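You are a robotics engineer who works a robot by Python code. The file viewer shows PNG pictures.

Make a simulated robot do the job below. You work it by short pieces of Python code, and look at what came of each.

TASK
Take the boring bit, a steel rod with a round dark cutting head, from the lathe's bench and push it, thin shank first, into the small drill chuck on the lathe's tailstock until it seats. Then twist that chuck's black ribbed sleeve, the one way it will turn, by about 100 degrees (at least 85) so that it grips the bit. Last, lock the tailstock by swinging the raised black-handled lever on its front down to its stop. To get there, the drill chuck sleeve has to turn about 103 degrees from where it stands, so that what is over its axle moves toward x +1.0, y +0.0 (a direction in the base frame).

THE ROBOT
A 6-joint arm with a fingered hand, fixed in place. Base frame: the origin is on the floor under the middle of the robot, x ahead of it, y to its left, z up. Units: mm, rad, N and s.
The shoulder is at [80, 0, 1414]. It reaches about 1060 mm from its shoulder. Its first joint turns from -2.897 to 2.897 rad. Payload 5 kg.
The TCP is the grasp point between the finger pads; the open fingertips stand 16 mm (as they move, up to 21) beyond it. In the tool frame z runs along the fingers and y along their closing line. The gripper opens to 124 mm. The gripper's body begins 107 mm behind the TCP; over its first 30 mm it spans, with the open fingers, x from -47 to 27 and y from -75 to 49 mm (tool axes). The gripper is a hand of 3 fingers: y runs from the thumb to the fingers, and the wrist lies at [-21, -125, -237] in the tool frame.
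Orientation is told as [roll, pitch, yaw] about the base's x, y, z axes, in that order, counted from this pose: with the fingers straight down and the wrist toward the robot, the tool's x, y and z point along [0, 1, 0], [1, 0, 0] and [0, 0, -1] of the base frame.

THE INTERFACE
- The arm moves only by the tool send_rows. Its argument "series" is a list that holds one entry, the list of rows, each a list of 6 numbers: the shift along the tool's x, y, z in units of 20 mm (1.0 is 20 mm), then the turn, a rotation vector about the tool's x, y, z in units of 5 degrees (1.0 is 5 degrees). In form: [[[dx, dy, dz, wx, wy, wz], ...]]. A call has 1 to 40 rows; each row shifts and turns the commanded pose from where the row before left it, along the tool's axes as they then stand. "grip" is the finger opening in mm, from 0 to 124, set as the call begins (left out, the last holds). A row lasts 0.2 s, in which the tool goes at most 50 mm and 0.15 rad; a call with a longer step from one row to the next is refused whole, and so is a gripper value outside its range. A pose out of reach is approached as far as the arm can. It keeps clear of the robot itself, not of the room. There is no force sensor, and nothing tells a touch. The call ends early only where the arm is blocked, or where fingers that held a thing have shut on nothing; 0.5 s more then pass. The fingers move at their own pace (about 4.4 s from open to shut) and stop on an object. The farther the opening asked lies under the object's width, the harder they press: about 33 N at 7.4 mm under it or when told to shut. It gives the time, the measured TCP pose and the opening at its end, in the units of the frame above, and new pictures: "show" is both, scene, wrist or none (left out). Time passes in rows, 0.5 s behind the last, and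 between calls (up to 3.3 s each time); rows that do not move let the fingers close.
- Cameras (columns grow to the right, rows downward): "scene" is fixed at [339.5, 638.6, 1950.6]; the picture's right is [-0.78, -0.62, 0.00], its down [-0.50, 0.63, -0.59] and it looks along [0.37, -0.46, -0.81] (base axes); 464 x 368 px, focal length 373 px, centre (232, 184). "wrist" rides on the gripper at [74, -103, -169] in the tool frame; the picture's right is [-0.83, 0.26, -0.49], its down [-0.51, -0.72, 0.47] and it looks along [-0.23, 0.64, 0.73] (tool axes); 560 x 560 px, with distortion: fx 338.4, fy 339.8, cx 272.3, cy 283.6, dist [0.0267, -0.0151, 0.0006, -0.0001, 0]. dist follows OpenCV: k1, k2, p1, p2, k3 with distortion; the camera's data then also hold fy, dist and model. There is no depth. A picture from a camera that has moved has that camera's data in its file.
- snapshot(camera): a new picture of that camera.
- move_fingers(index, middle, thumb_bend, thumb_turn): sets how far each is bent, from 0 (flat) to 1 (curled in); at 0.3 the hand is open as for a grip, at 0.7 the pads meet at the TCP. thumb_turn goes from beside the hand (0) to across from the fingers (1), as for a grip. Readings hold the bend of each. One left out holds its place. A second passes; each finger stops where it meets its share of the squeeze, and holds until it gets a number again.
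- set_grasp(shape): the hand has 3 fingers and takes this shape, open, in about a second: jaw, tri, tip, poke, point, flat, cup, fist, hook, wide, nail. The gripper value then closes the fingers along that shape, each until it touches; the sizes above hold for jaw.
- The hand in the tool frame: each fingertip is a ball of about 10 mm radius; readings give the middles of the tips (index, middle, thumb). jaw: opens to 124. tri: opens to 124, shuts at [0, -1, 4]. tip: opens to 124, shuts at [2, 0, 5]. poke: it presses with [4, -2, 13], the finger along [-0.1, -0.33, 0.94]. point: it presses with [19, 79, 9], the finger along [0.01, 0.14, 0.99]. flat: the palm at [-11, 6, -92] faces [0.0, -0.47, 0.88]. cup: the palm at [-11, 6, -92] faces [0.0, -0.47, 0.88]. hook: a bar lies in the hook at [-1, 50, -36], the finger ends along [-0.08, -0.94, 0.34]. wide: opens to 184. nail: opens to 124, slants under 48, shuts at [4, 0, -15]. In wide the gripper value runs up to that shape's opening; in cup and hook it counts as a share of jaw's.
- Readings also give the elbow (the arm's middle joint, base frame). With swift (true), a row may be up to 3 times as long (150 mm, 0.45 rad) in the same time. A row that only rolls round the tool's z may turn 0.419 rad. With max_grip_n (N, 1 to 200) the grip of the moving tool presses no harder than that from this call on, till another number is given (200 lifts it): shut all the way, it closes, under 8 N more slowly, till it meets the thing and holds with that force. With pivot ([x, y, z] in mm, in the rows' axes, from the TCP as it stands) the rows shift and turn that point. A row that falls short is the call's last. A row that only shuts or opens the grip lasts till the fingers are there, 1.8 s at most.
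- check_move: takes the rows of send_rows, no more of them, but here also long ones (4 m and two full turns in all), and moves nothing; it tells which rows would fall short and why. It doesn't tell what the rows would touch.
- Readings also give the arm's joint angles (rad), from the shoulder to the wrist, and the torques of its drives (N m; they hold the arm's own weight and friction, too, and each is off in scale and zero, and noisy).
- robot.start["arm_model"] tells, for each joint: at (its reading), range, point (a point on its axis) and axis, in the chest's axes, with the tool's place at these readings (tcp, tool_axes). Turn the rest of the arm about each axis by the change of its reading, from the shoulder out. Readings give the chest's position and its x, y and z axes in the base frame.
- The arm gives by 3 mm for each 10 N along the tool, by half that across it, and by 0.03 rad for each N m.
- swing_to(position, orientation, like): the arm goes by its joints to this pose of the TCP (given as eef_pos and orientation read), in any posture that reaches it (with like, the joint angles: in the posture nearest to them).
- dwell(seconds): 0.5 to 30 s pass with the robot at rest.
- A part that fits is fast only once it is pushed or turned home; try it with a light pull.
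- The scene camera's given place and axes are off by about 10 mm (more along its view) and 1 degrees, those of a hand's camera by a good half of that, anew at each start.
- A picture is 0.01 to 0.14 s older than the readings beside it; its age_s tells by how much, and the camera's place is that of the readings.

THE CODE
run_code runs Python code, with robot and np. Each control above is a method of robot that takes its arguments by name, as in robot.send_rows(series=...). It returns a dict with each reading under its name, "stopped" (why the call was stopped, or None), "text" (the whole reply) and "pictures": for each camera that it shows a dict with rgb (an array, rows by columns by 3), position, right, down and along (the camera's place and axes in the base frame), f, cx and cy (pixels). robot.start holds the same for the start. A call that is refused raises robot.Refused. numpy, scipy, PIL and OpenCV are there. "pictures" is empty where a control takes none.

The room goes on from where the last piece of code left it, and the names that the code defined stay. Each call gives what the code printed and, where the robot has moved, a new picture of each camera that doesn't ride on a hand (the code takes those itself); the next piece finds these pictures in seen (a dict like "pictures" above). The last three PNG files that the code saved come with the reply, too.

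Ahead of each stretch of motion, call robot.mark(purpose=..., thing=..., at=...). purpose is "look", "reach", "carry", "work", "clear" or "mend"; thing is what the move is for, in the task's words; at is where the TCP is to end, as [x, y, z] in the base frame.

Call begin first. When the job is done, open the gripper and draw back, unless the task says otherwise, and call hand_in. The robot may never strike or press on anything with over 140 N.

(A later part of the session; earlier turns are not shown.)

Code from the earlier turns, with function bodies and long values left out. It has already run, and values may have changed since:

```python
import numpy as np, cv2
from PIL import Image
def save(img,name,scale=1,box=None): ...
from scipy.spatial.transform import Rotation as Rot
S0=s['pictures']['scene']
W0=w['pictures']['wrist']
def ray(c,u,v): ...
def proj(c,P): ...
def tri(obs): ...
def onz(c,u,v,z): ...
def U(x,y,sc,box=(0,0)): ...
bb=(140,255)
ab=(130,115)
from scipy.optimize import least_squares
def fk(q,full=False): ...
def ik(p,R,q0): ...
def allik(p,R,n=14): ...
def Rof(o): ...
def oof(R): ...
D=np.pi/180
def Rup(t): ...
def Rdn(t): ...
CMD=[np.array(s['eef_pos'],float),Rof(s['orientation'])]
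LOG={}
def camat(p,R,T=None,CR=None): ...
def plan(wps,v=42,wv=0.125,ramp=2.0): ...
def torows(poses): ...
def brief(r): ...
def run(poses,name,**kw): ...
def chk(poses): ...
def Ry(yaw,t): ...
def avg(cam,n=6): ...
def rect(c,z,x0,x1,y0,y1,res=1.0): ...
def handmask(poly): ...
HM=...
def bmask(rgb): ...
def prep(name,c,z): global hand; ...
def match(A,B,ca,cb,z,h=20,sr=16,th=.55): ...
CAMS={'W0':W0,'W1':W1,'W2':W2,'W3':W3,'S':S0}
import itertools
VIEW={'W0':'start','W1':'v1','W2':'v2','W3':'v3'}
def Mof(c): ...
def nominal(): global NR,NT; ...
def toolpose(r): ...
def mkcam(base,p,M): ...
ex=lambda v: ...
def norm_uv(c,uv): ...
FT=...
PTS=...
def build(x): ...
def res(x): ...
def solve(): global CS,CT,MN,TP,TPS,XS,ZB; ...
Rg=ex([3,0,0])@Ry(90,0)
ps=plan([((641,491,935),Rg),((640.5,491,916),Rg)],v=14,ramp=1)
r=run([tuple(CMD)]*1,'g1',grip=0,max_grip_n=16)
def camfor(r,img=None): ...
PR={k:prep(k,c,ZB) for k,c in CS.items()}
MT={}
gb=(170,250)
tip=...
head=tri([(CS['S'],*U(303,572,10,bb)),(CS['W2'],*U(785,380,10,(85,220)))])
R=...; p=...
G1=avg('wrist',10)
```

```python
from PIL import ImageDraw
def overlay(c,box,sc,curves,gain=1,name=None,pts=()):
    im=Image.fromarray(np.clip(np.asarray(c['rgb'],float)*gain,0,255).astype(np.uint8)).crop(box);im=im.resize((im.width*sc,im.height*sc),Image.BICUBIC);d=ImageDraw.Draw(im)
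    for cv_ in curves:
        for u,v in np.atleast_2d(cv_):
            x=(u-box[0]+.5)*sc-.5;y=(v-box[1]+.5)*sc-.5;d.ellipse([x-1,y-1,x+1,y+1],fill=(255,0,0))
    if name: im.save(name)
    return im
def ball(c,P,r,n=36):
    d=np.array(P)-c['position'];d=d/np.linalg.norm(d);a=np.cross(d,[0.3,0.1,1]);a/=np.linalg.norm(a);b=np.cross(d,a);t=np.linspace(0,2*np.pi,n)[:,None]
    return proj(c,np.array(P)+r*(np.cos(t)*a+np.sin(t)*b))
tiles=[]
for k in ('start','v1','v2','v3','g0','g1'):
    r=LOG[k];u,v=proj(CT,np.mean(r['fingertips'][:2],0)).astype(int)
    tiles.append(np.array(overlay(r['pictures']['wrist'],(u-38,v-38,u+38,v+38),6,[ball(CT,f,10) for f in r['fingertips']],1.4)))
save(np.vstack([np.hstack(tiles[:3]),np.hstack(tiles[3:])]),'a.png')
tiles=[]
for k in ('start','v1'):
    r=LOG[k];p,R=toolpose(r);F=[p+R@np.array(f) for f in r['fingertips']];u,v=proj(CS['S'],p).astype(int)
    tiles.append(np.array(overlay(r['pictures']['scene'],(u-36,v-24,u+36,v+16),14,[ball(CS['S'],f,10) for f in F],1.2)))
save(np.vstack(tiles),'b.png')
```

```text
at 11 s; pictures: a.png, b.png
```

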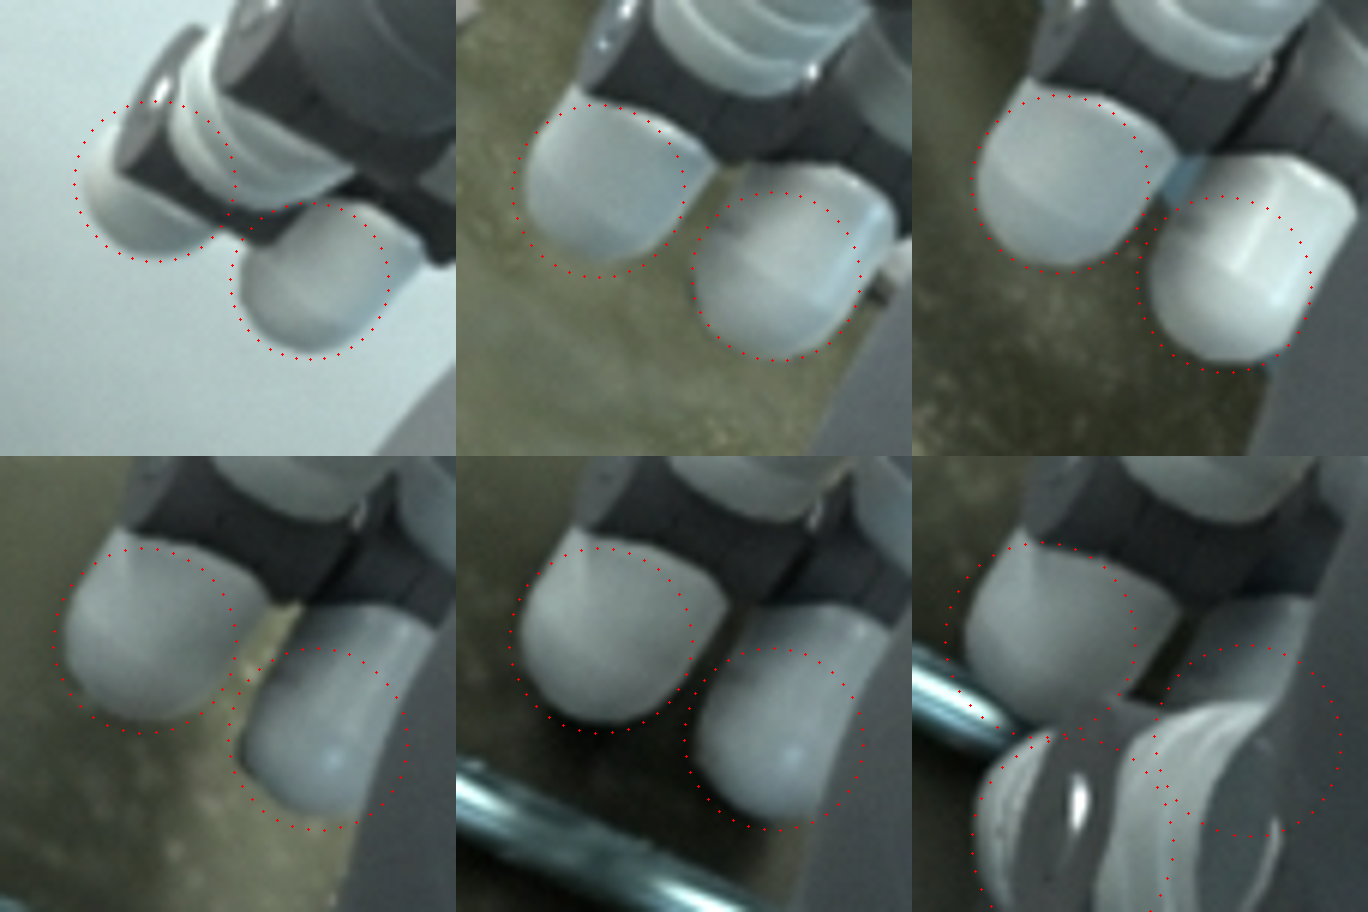

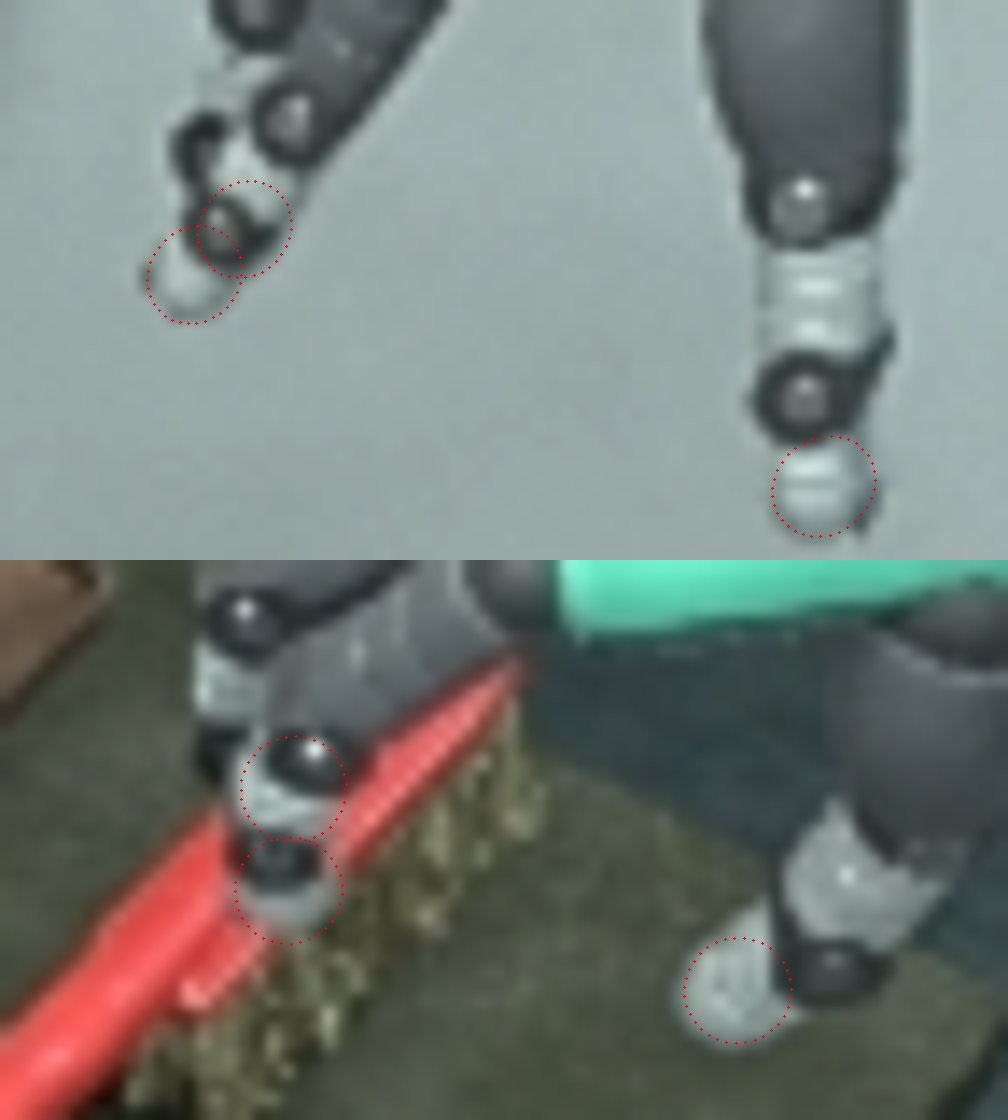

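```python
robot.mark(purpose='mend',thing='boring bit',at=[640.5,492,912.5])
ps=[tuple(CMD),tuple(CMD),(np.array([640.5,491.5,914.2]),Rg),(np.array([640.5,492,912.5]),Rg)]
r=run(ps,'g2',grip=18)
print(toolpose(r)[0])
save(r['pictures']['wrist']['rgb'],'a.png',5,(170,250,370,450))
```

```text
stopped None t 12.8 pos [643.8, 490.5, 917.1] cmd [640.5 492.  912.5] ori err deg [-0.307  0.057  0.072]
 width 19.7 bend [0.64, 0.64, 0.63, 1.0] tips [[8.8, 18.4, 4.4], [-15.8, 19.5, 4.5], [0.8, -23.0, 3.6]] 
 q [-0.546, 0.754, 0.0, 0.951, 0.593, -1.346, -1.051] tau [-0.8, 19.82, -0.21, 7.14, 0.0, 0.53, -0.21]
[642.816 490.694 917.672]
at 13 s; pictures: scene, a.png
```

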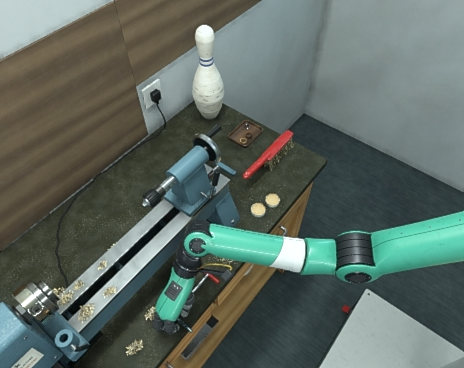

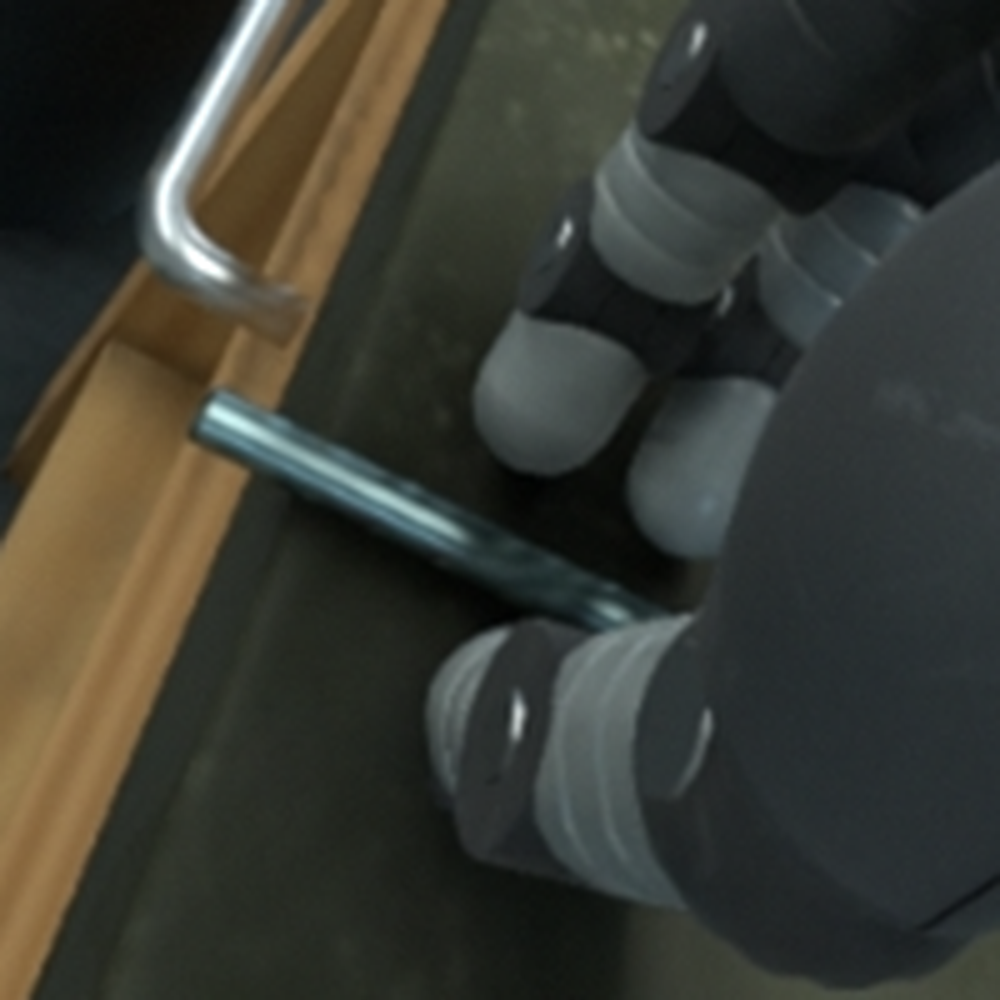

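```python
Rg2=ex([-1,0,0])@Ry(90,0)
robot.mark(purpose='mend',thing='boring bit',at=[641,490.5,915])
ps=[(np.array([641,491,914.5]),ex([1,0,0])@Ry(90,0)),(np.array([641,490.5,915]),Rg2)]+[(np.array([641,490.5,915]),Rg2)]*5
r=run(ps,'g3',grip=0,max_grip_n=9)
print(toolpose(r)[0])
G3=avg('wrist',10)
save(np.clip(G3['rgb']*1.8,0,255),'a.png',9,(200,300,320,420))
```

```text
stopped None t 14.3 pos [641.8, 488.0, 916.3] cmd [641.  490.5 915. ] ori err deg [-0.031  0.057 -0.104]
 width 3.0 bend [0.7, 0.7, 0.68, 1.0] tips [[9.2, 8.2, 3.7], [-15.4, 8.3, 3.8], [1.0, -14.1, 2.9]] 
 q [-0.562, 0.778, 0.0, 0.925, 0.532, -1.365, -1.025] tau [-0.08, 23.71, 0.11, 10.74, 0.82, 0.67, -0.08]
[642.541 488.807 916.722]
at 14 s; pictures: scene, a.png
```

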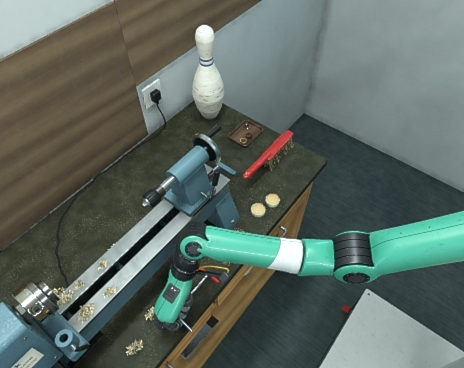

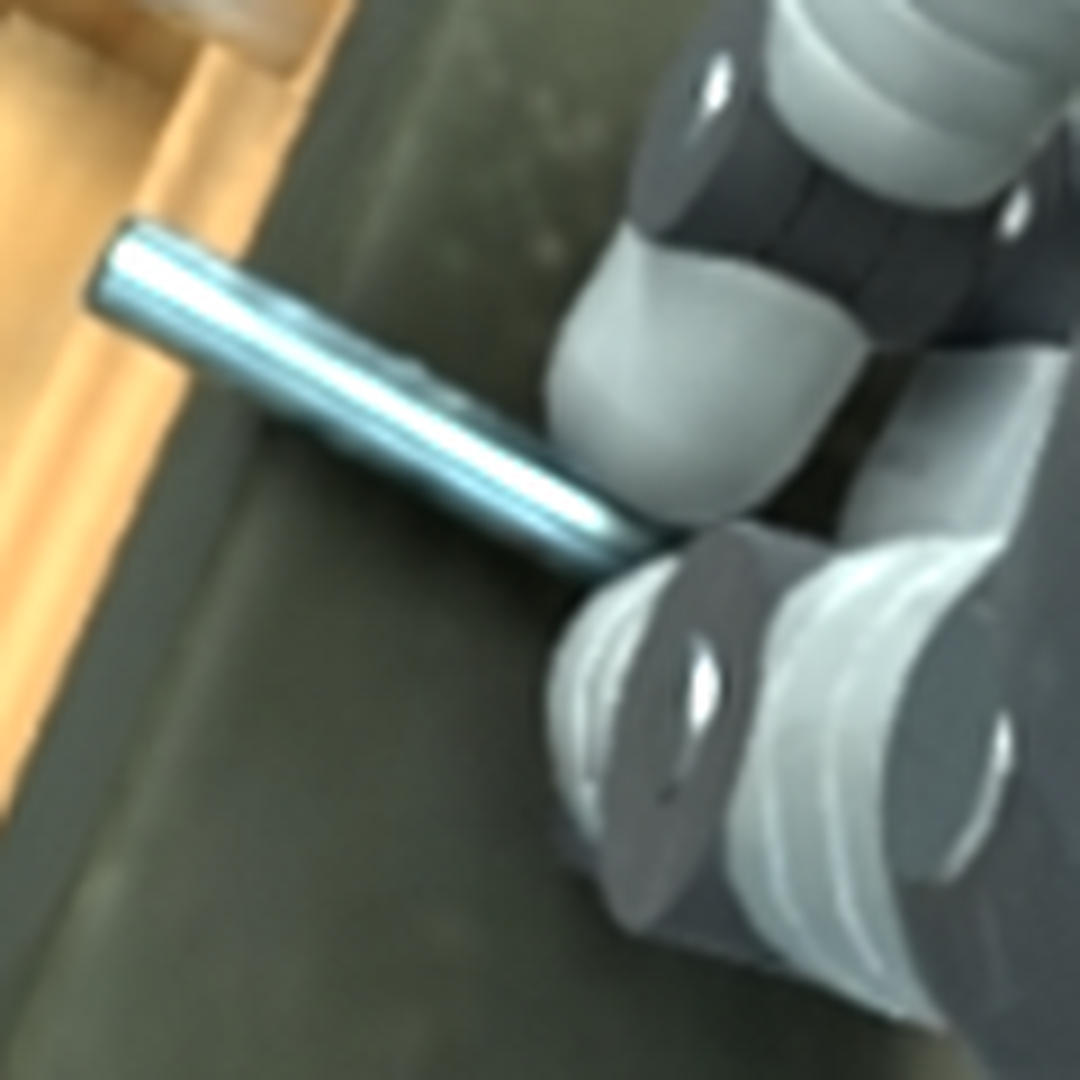

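```python
robot.mark(purpose='carry',thing='boring bit',at=[641,490.5,945])
ps=[(np.array([641,490.5,z]),Rg2) for z in (921,929,937,945)]
r=run(ps,'l1')
print(toolpose(r)[0])
L1=avg('wrist',10)
save(np.clip(L1['rgb']*1.8,0,255),'a.png',9,(200,300,320,420))
save(r['pictures']['scene']['rgb'],'c.png',10,(130,270,220,360))
```

```text
stopped None t 15.6 pos [641.4, 488.6, 944.0] cmd [641.  490.5 945. ] ori err deg [ 0.083 -0.    -0.103]
 width 0.2 bend [0.71, 0.71, 0.69, 1.0] tips [[7.8, 5.9, 4.3], [-15.2, 4.6, 3.6], [0.1, -9.3, 1.8]] 
 q [-0.564, 0.784, 0.0, 0.995, 0.525, -1.428, -0.988] tau [-0.01, 26.81, 0.02, 12.22, 1.19, 0.85, 0.04]
[641.439 488.822 944.225]
at 16 s; pictures: scene, a.png, c.png
```

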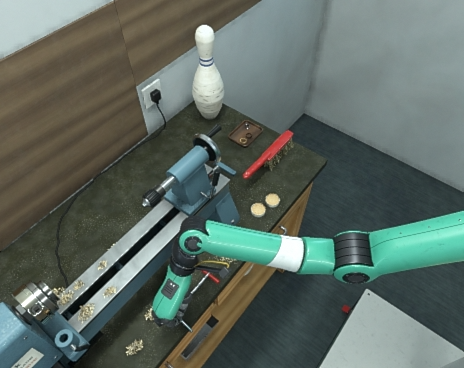

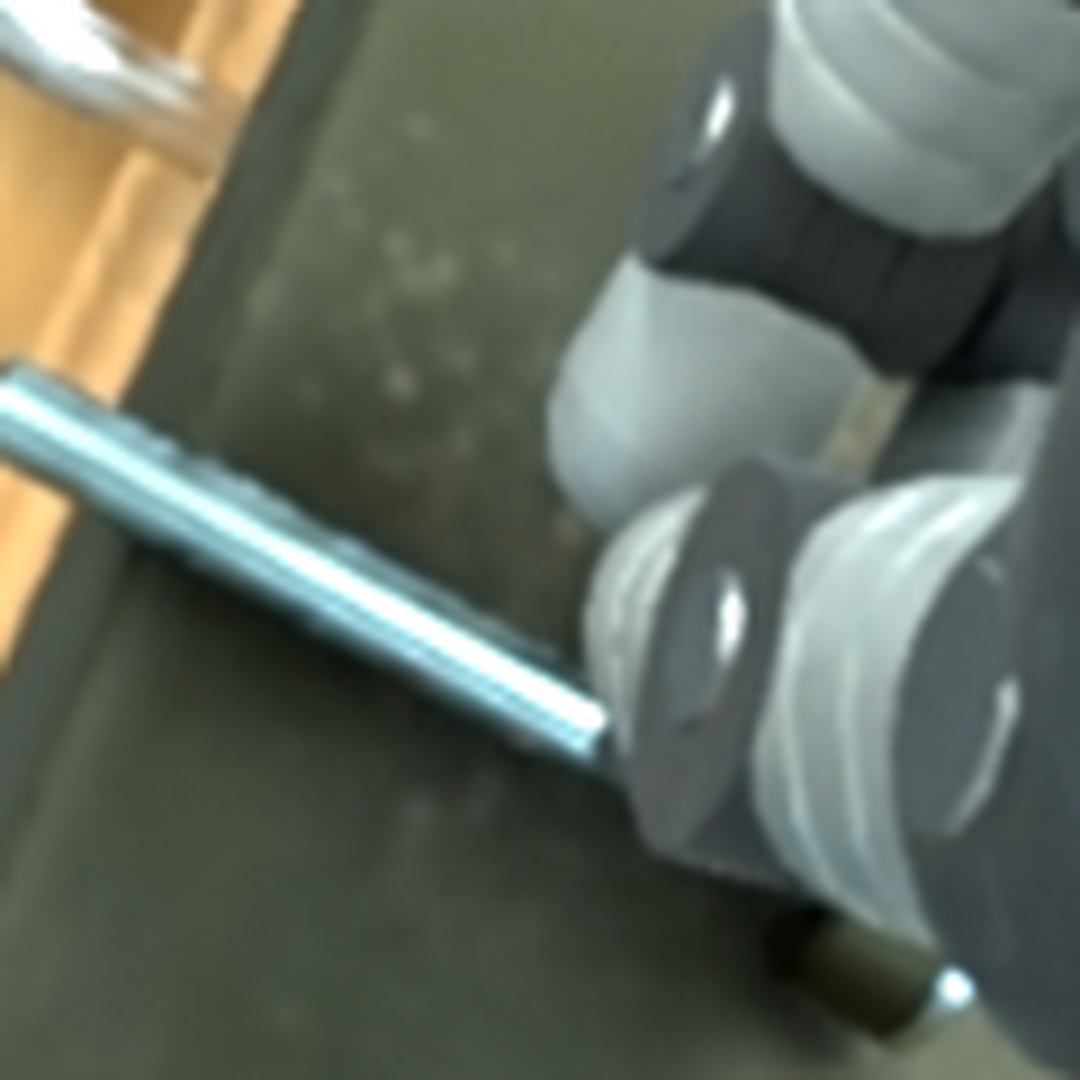

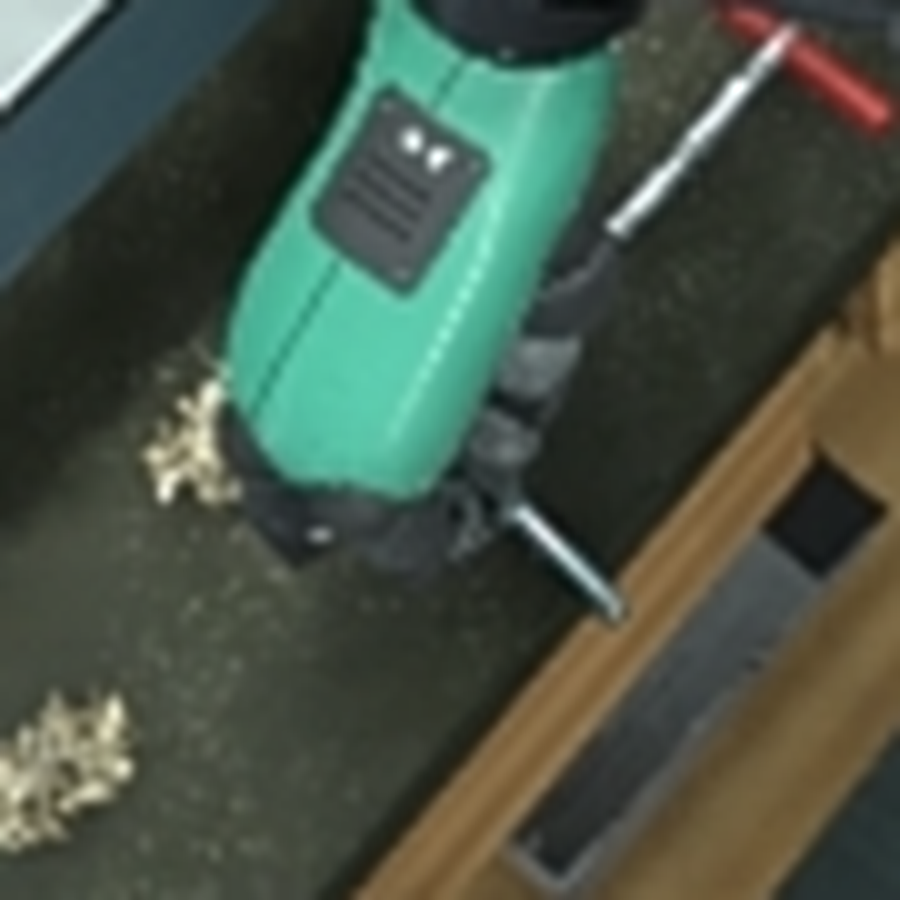

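```python
robot.mark(purpose='mend',thing='boring bit',at=[655,488,925])
r=robot.set_grasp(shape='nail');brief(r)
Rg3=Ry(90,0)
ps=plan([((654,488.5,935),Rg3)],v=3,ramp=1);print(len(ps))
r=run(ps,'n0',grip=22,max_grip_n=30)
N0=avg('wrist',8)
save(np.clip(N0['rgb']*1.5,0,255),'a.png',5,(170,250,370,450))
save(r['pictures']['scene']['rgb'],'c.png',10,(130,270,220,360))
```

```text
stopped None t 16.5 pos [641.3, 488.5, 944.0] cmd [641.  490.5 945. ] ori err deg [ 0.083  0.115 -0.105]
 width 114.2 bend [0.32, 0.92, 0.2, 1.0] tips [[1.2, 65.8, 4.8], [-12.8, -5.1, -56.2], [0.4, -70.4, 3.0]] 
 q [-0.564, 0.784, 0.0, 0.995, 0.525, -1.428, -0.988] tau [-0.44, 26.76, -0.02, 11.98, 1.28, 0.99, 0.05]
7
stopped None t 18.6 pos [655.0, 487.5, 933.5] cmd [654.  488.5 935. ] ori err deg [-0.229  0.058 -0.103]
 width 24.6 bend [0.72, 0.93, 0.5, 1.0] tips [[5.8, 21.2, -13.7], [-12.7, -4.0, -57.4], [3.3, -24.0, -16.5]] 
 q [-0.548, 0.812, 0.0, 0.908, 0.546, -1.381, -1.031] tau [0.02, 26.3, -0.42, 12.51, 1.12, 0.92, 0.08]
at 19 s; pictures: scene, a.png, c.png
```

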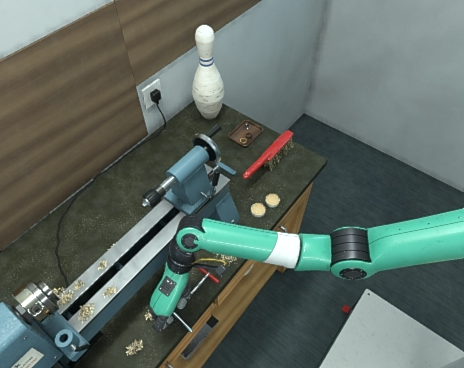

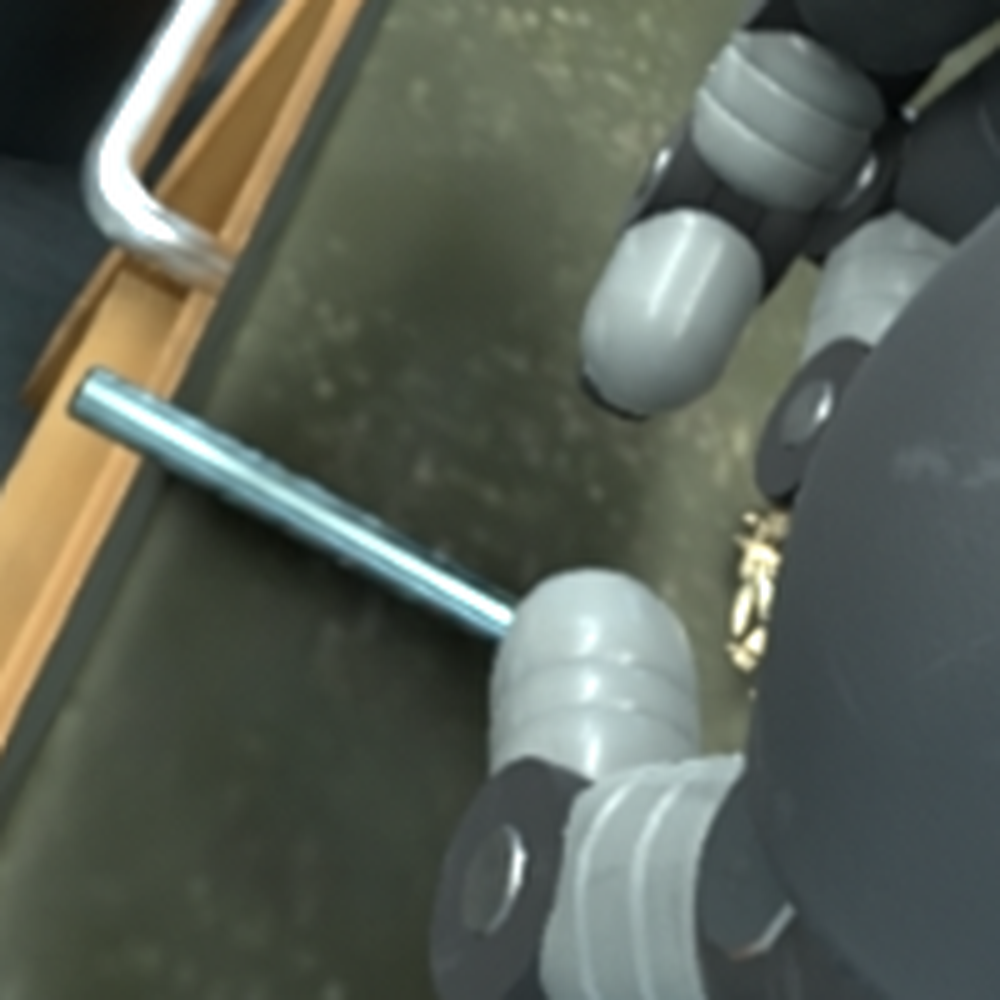

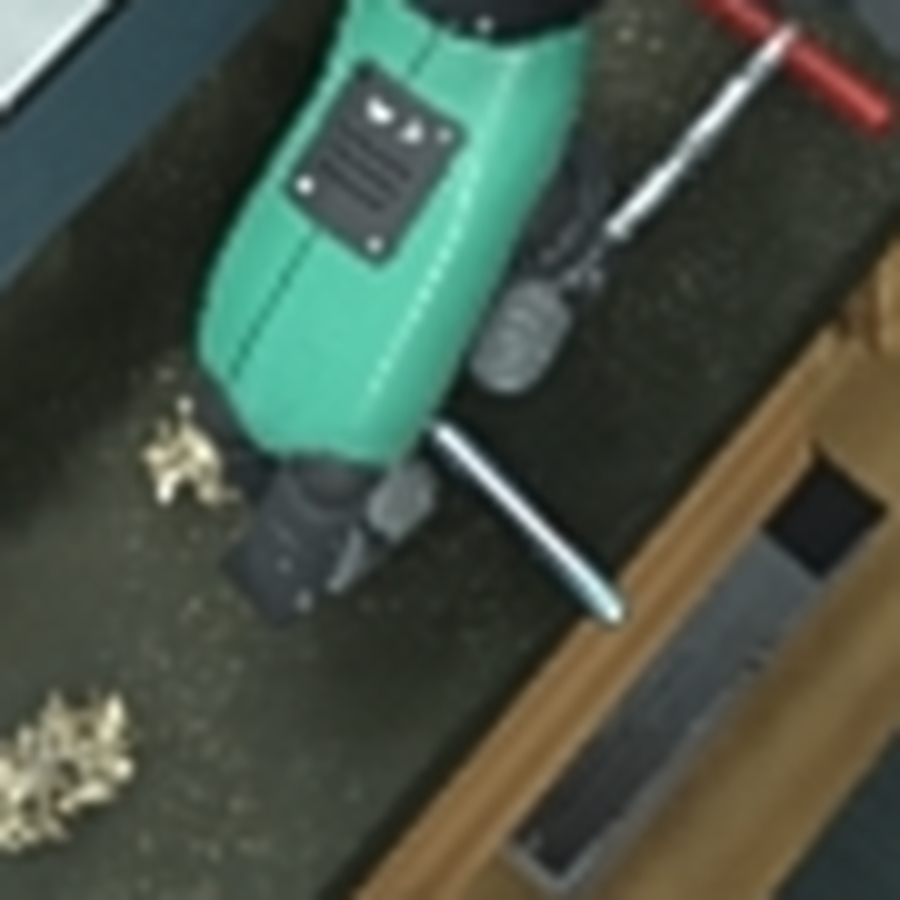

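```python
c=camfor(LOG['n0'],N0)
def onrod(c,u,v):
    z=906
    for i in range(5):
        P=onz(c,u,v,z);z=903.9+(P[0]-595)*.11
    return P
A=onrod(c,*U(80,392,5,gb));B=onrod(c,*U(500,620,5,gb));print(A,B,np.degrees(np.arctan2(B[1]-A[1],B[0]-A[0])))
A2=onrod(CS['S'],*U(620,618,10,(130,270)));B2=onrod(CS['S'],*U(440,430,10,(130,270)));print(A2,B2,np.degrees(np.arctan2(B2[1]-A2[1],B2[0]-A2[0])))
print(toolpose(LOG['n0'])[0])
def ring(c,P,ax,r,n=40):
    ax=np.array(ax,float);ax/=np.linalg.norm(ax);a=np.cross(ax,[0.01,0.02,1]);a/=np.linalg.norm(a);b=np.cross(ax,a);t=np.linspace(0,2*np.pi,n)[:,None]
    return proj(c,np.array(P)+r*(np.cos(t)*a+np.sin(t)*b))
d=(B-A)/np.linalg.norm(B-A)
def bitcurves(c,A,d): return [ring(c,A+d*k,d,4,16) for k in (0,25,50)]+[ring(c,A+d*k,d,11) for k in (74,84)]
cl=camfor(LOG['l1'],L1)
overlay(cl,(185,320,325,440),8,bitcurves(cl,A,d),1.8,'a.png')
d0=head[0]-tip[0];d0/=np.linalg.norm(d0)
overlay(CS['W2'],(85,230,195,300),10,bitcurves(CS['W2'],tip[0],d0),1.4,'b.png')
```

```text
[594.132 489.531 903.805] [655.74  485.291 910.581] -3.93735034716707
[594.931 490.205 903.892] [664.664 484.904 911.563] -4.346632436948907
[654.251 487.681 933.482]
at 19 s; pictures: a.png, b.png
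```

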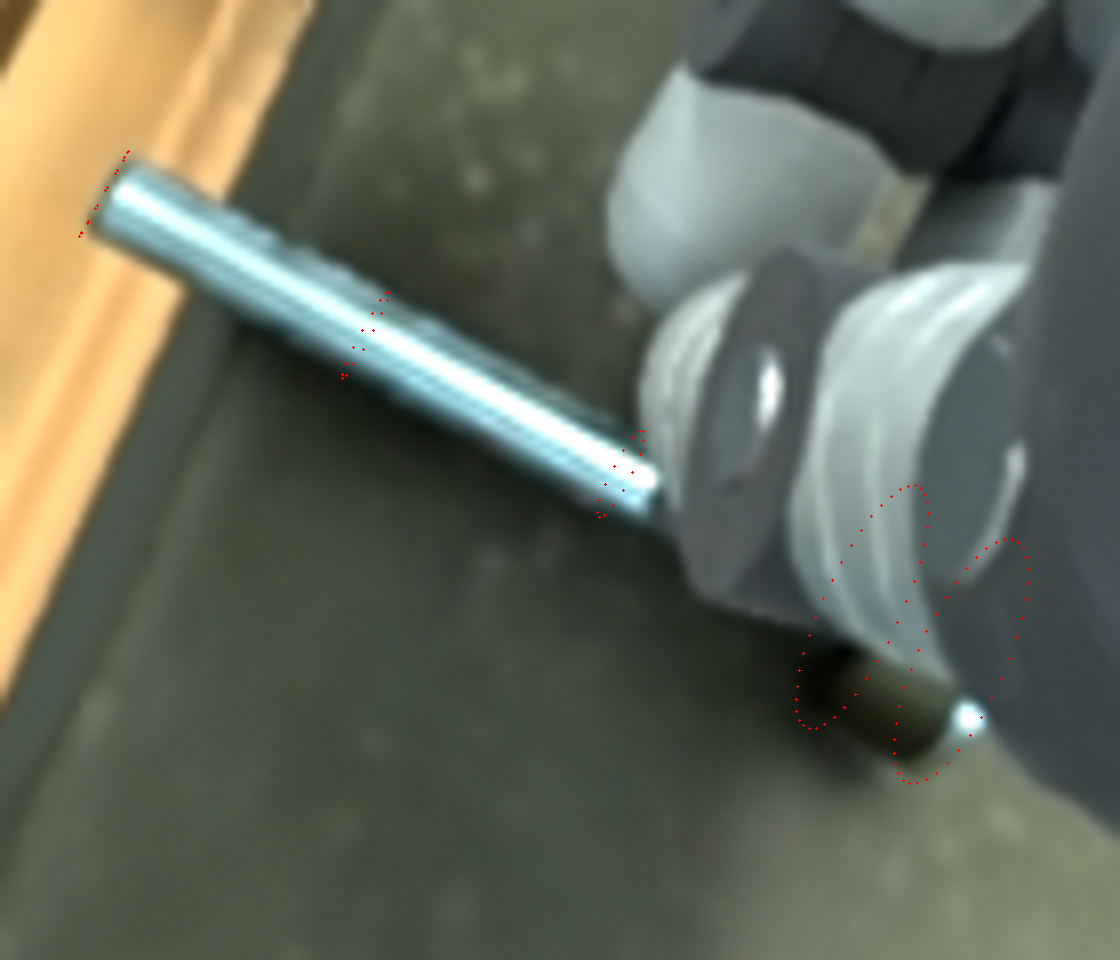

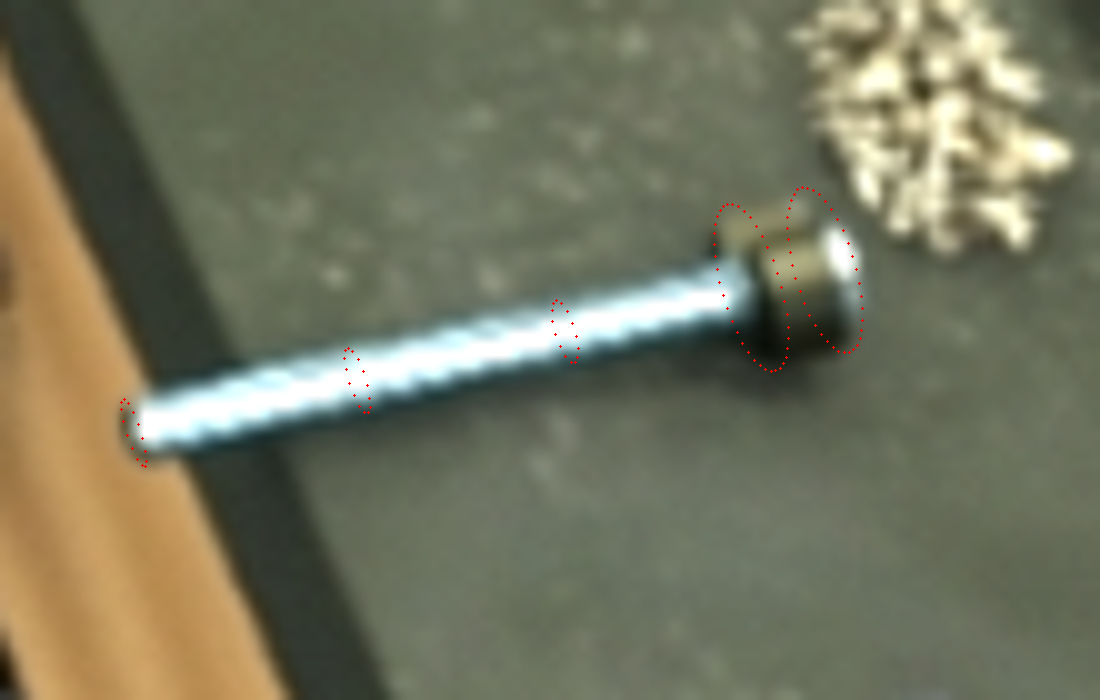

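```python
Rg4=Ry(86,0);G=np.array([654.3,488.2,898.3])
robot.mark(purpose='mend',thing='boring bit',at=G.tolist())
ps=plan([((654.3,488.2,915),Rg4),(G,Rg4)],v=10,ramp=1);print(len(ps))
r=run(ps,'n1',grip=18)
print(toolpose(r)[0])
save(np.clip(r['pictures']['wrist']['rgb']*1.5,0,255),'a.png',5,(170,250,370,450))
r=run([tuple(CMD)]*6,'n2',grip=0,max_grip_n=5)
print(toolpose(r)[0])
N2=avg('wrist',8)
save(np.clip(N2['rgb']*1.5,0,255),'b.png',5,(170,250,370,450))
```

```text
5
stopped None t 20.0 pos [654.4, 485.3, 896.4] cmd [654.3 488.2 898.3] ori err deg [-0.069 -0.167 -0.114]
 width 18.7 bend [0.73, 0.93, 0.5, 1.0] tips [[5.1, 18.6, -14.4], [-12.7, -4.0, -57.4], [2.9, -18.9, -16.6]] 
 q [-0.552, 0.777, 0.0, 0.871, 0.532, -1.278, -1.009] tau [-0.15, 26.68, -0.09, 12.57, 1.26, 0.95, -0.08]
[654.751 487.131 896.633]
stopped None t 22.1 pos [654.3, 485.3, 896.8] cmd [654.3 488.2 898.3] ori err deg [-0.069 -0.167 -0.114]
 width 2.6 bend [0.75, 0.99, 0.51, 1.0] tips [[5.4, 10.2, -15.1], [-13.9, -3.7, -68.7], [2.9, -12.6, -17.1]] 
 q [-0.552, 0.777, 0.0, 0.873, 0.532, -1.278, -1.007] tau [-0.19, 26.51, -0.2, 12.39, 1.22, 0.91, 0.03]
[654.668 487.092 897.047]
at 22 s; pictures: scene, a.png, b.png
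```

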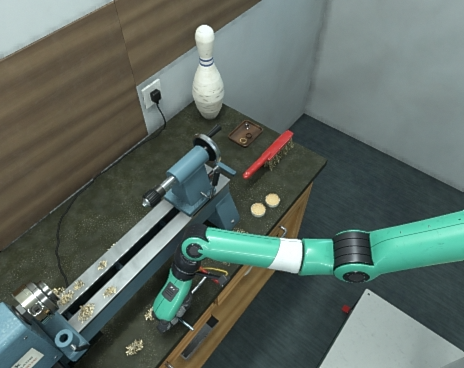

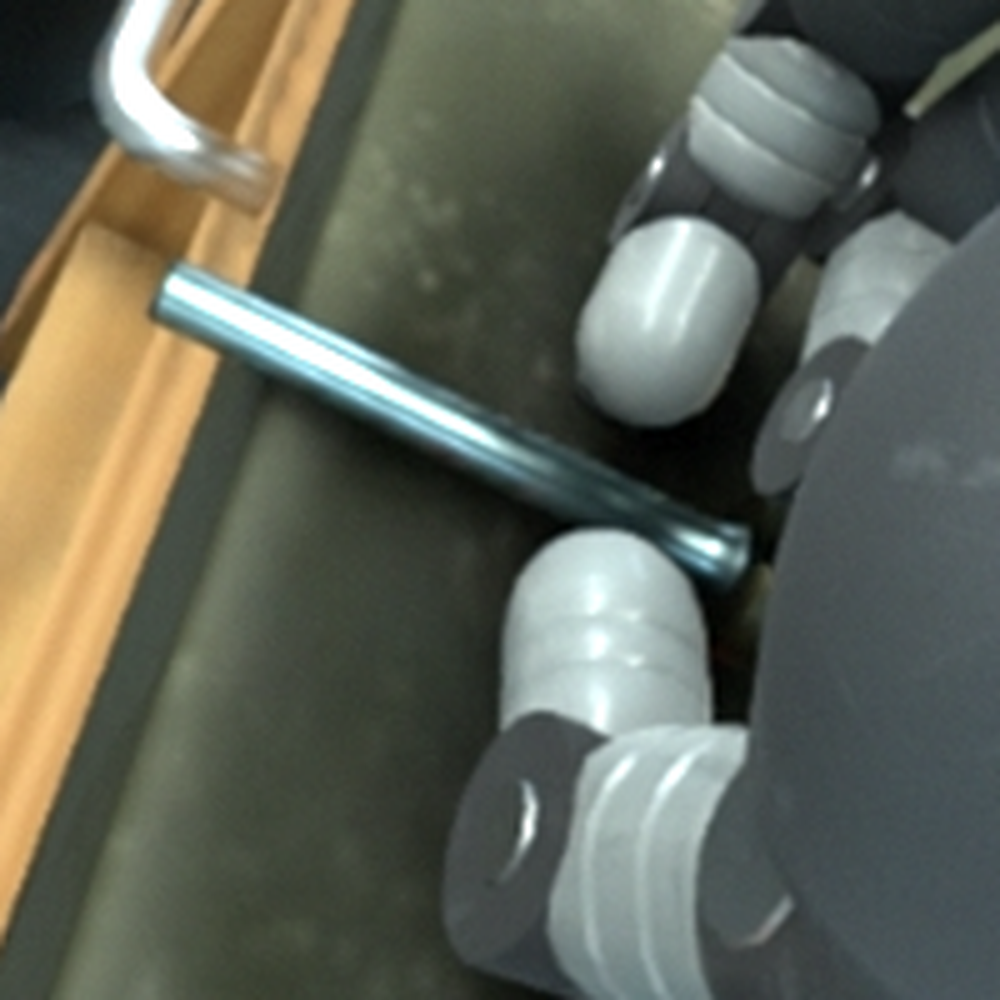

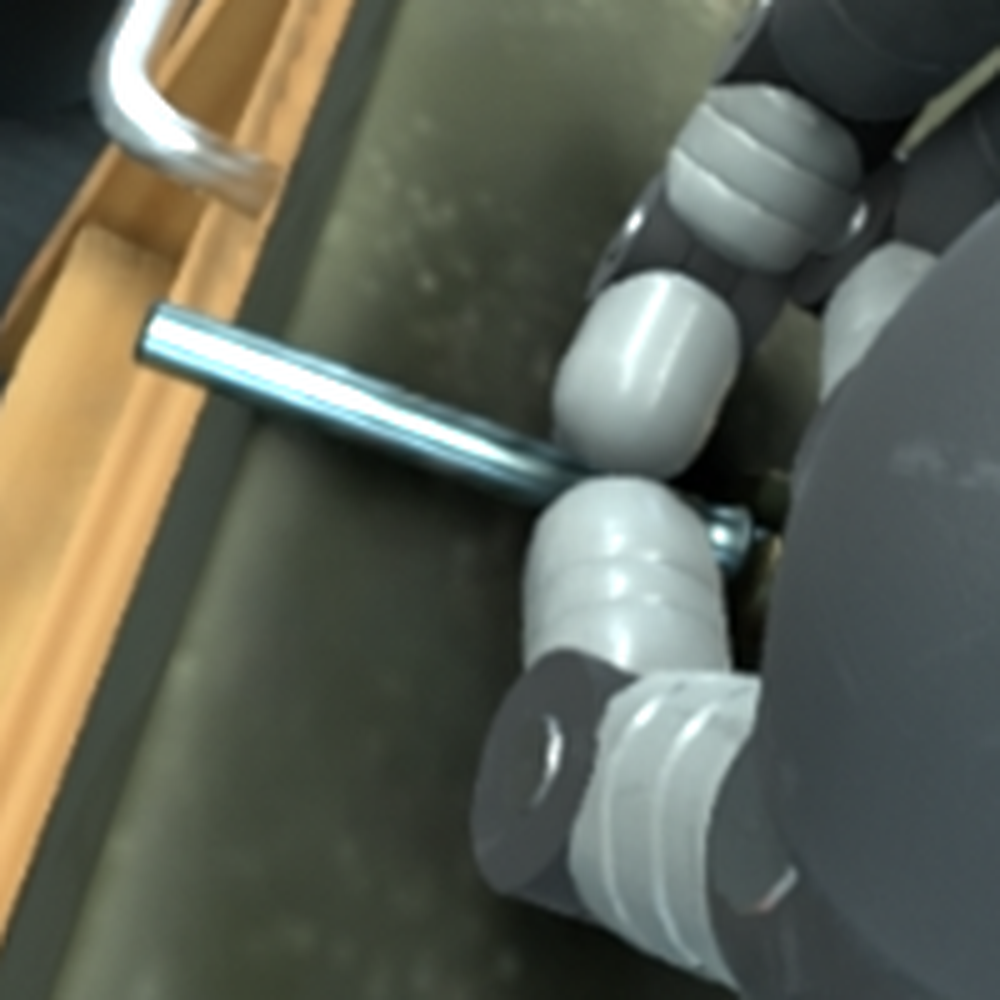

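```python
robot.mark(purpose='carry',thing='boring bit',at=[654.3,488.2,928])
ps=[(np.array([654.3,488.2,z]),Rg4) for z in (904,912,920,928)]
r=run(ps,'l2')
print(toolpose(r)[0])
L2=avg('wrist',10);SL2=avg('scene',10)
save(np.clip(L2['rgb']*1.5,0,255),'a.png',5,(170,250,370,450))
save(SL2['rgb'],'c.png',10,(130,270,220,360))
```

```text
stopped None t 23.3 pos [654.4, 488.1, 927.0] cmd [654.3 488.2 928. ] ori err deg [-0.012 -0.171 -0.114]
 width 2.1 bend [0.75, 0.99, 0.52, 1.0] tips [[5.4, 10.2, -15.1], [-13.9, -3.7, -68.7], [2.9, -12.6, -17.1]] 
 q [-0.552, 0.777, 0.0, 0.956, 0.522, -1.347, -0.965] tau [-0.42, 27.44, -0.29, 12.42, 1.19, 0.94, -0.02]
[654.372 487.697 927.394]
at 23 s; pictures: scene, a.png, c.png
```

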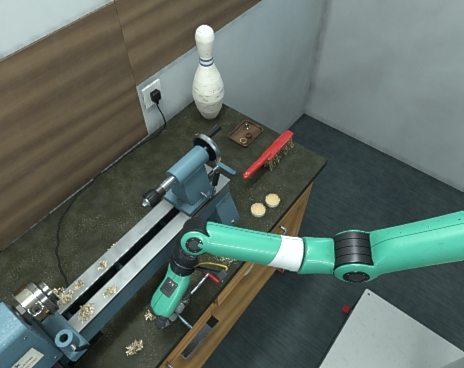

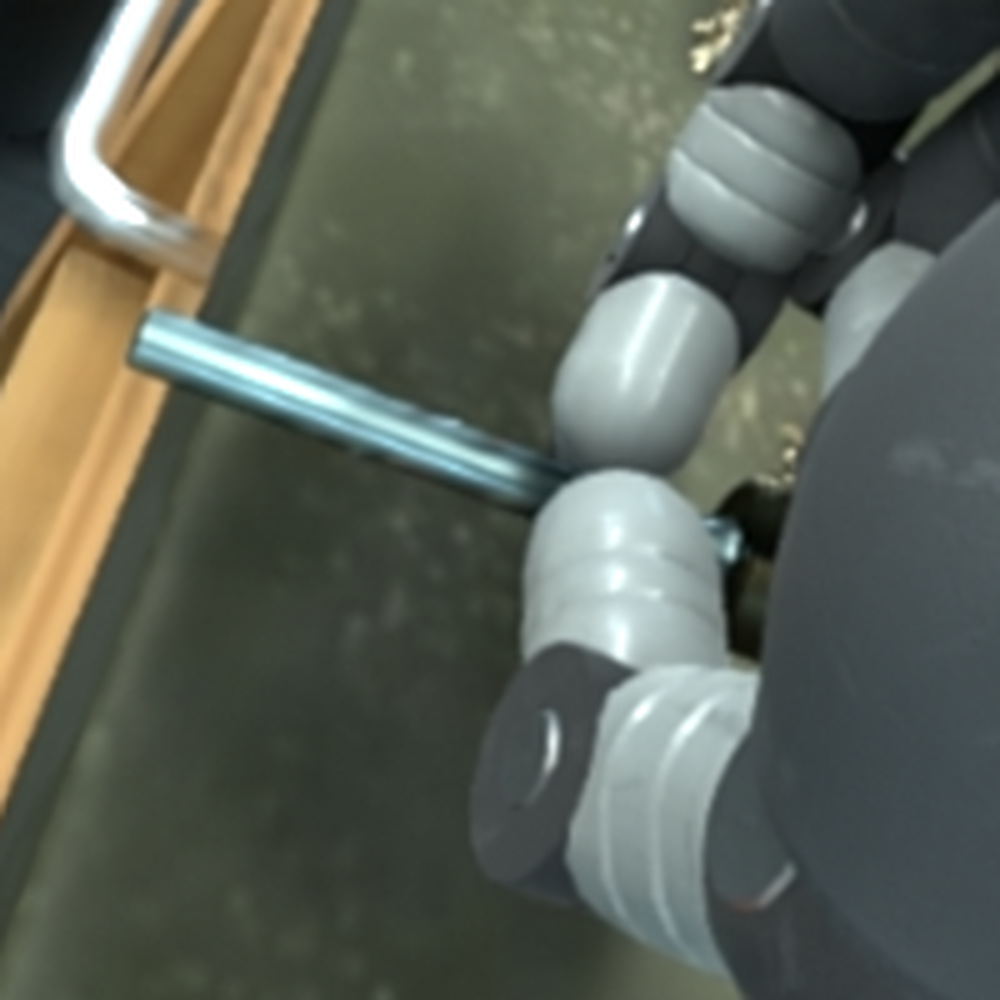

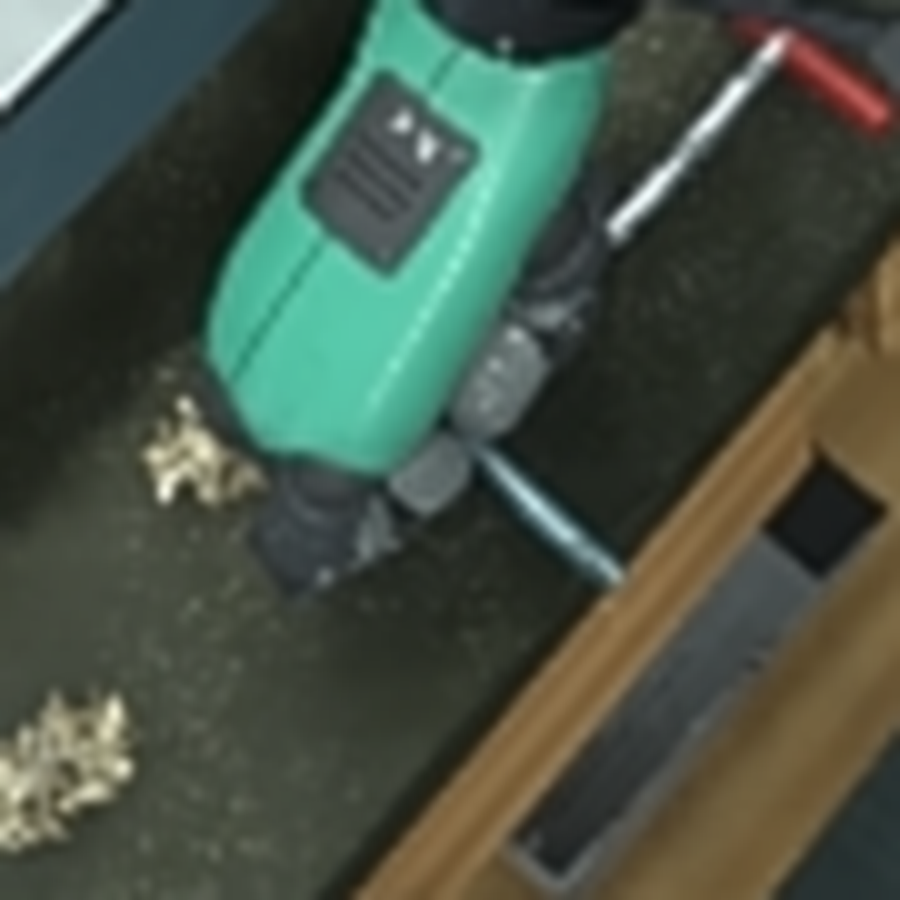

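```python
def plane(c,a,b):
    o,d1=ray(c,*a);_,d2=ray(c,*b);n=np.cross(d1,d2);return o,n/np.linalg.norm(n)
c=camfor(LOG['l2'],L2);p,R=toolpose(LOG['l2']);sb=(130,270)
o1,n1=plane(c,U(135,338,5,gb),U(540,487,5,gb));o2,n2=plane(CS['S'],U(622,578,10,sb),U(480,452,10,sb))
d=np.cross(n1,n2);d/=np.linalg.norm(d);d*=-np.sign(d[0])
o,dd=ray(c,*U(135,338,5,gb));Pt=o+dd*((o2-o)@n2)/(dd@n2)
print('tip tool',R.T@(Pt-p),'dir',R.T@d,'pinch',R.T@(Pt-p-56*d))
sl=(410,110)
print('nose',tri([(CS['S'],*U(120,812,9,ab)),(CS['W2'],*U(205,178,8,sl)),(CS['W1'],*U(185,135,5,(120,30)))]))
print('sleeve',tri([(CS['S'],*U(203,748,9,ab)),(CS['W2'],*U(385,355,8,sl)),(CS['W1'],*U(243,200,5,(120,30)))]))
def chuckcurves(c,x0,z0,prof): return [ring(c,[x0,y,z0],[0,1,0],r) for y,r in prof]
prof=[(392,6),(378,13),(376,21),(348,21),(329,18),(293,12.5),(293,27),(180,27)]
for k,box,sc,n in [('S',(130,135,225,220),12,'a.png'),('W1',(130,35,300,205),6,'b.png'),('W2',(410,110,560,240),8,'c.png')]:
    overlay(CS[k],box,sc,chuckcurves(CS[k],798,1210,prof),1.3,n)
```

```text
tip tool [60.187 -5.878 -2.513] dir [ 0.985 -0.078  0.154] pinch [  5.024  -1.517 -11.118]
nose (array([ 800.953,  392.733, 1206.345]), [0.79, 1.59, 1.06])
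sleeve (array([ 797.51 ,  364.83 , 1207.582]), [0.26, 0.16, 0.4])
at 23 s; pictures: a.png, b.png, c.png
```

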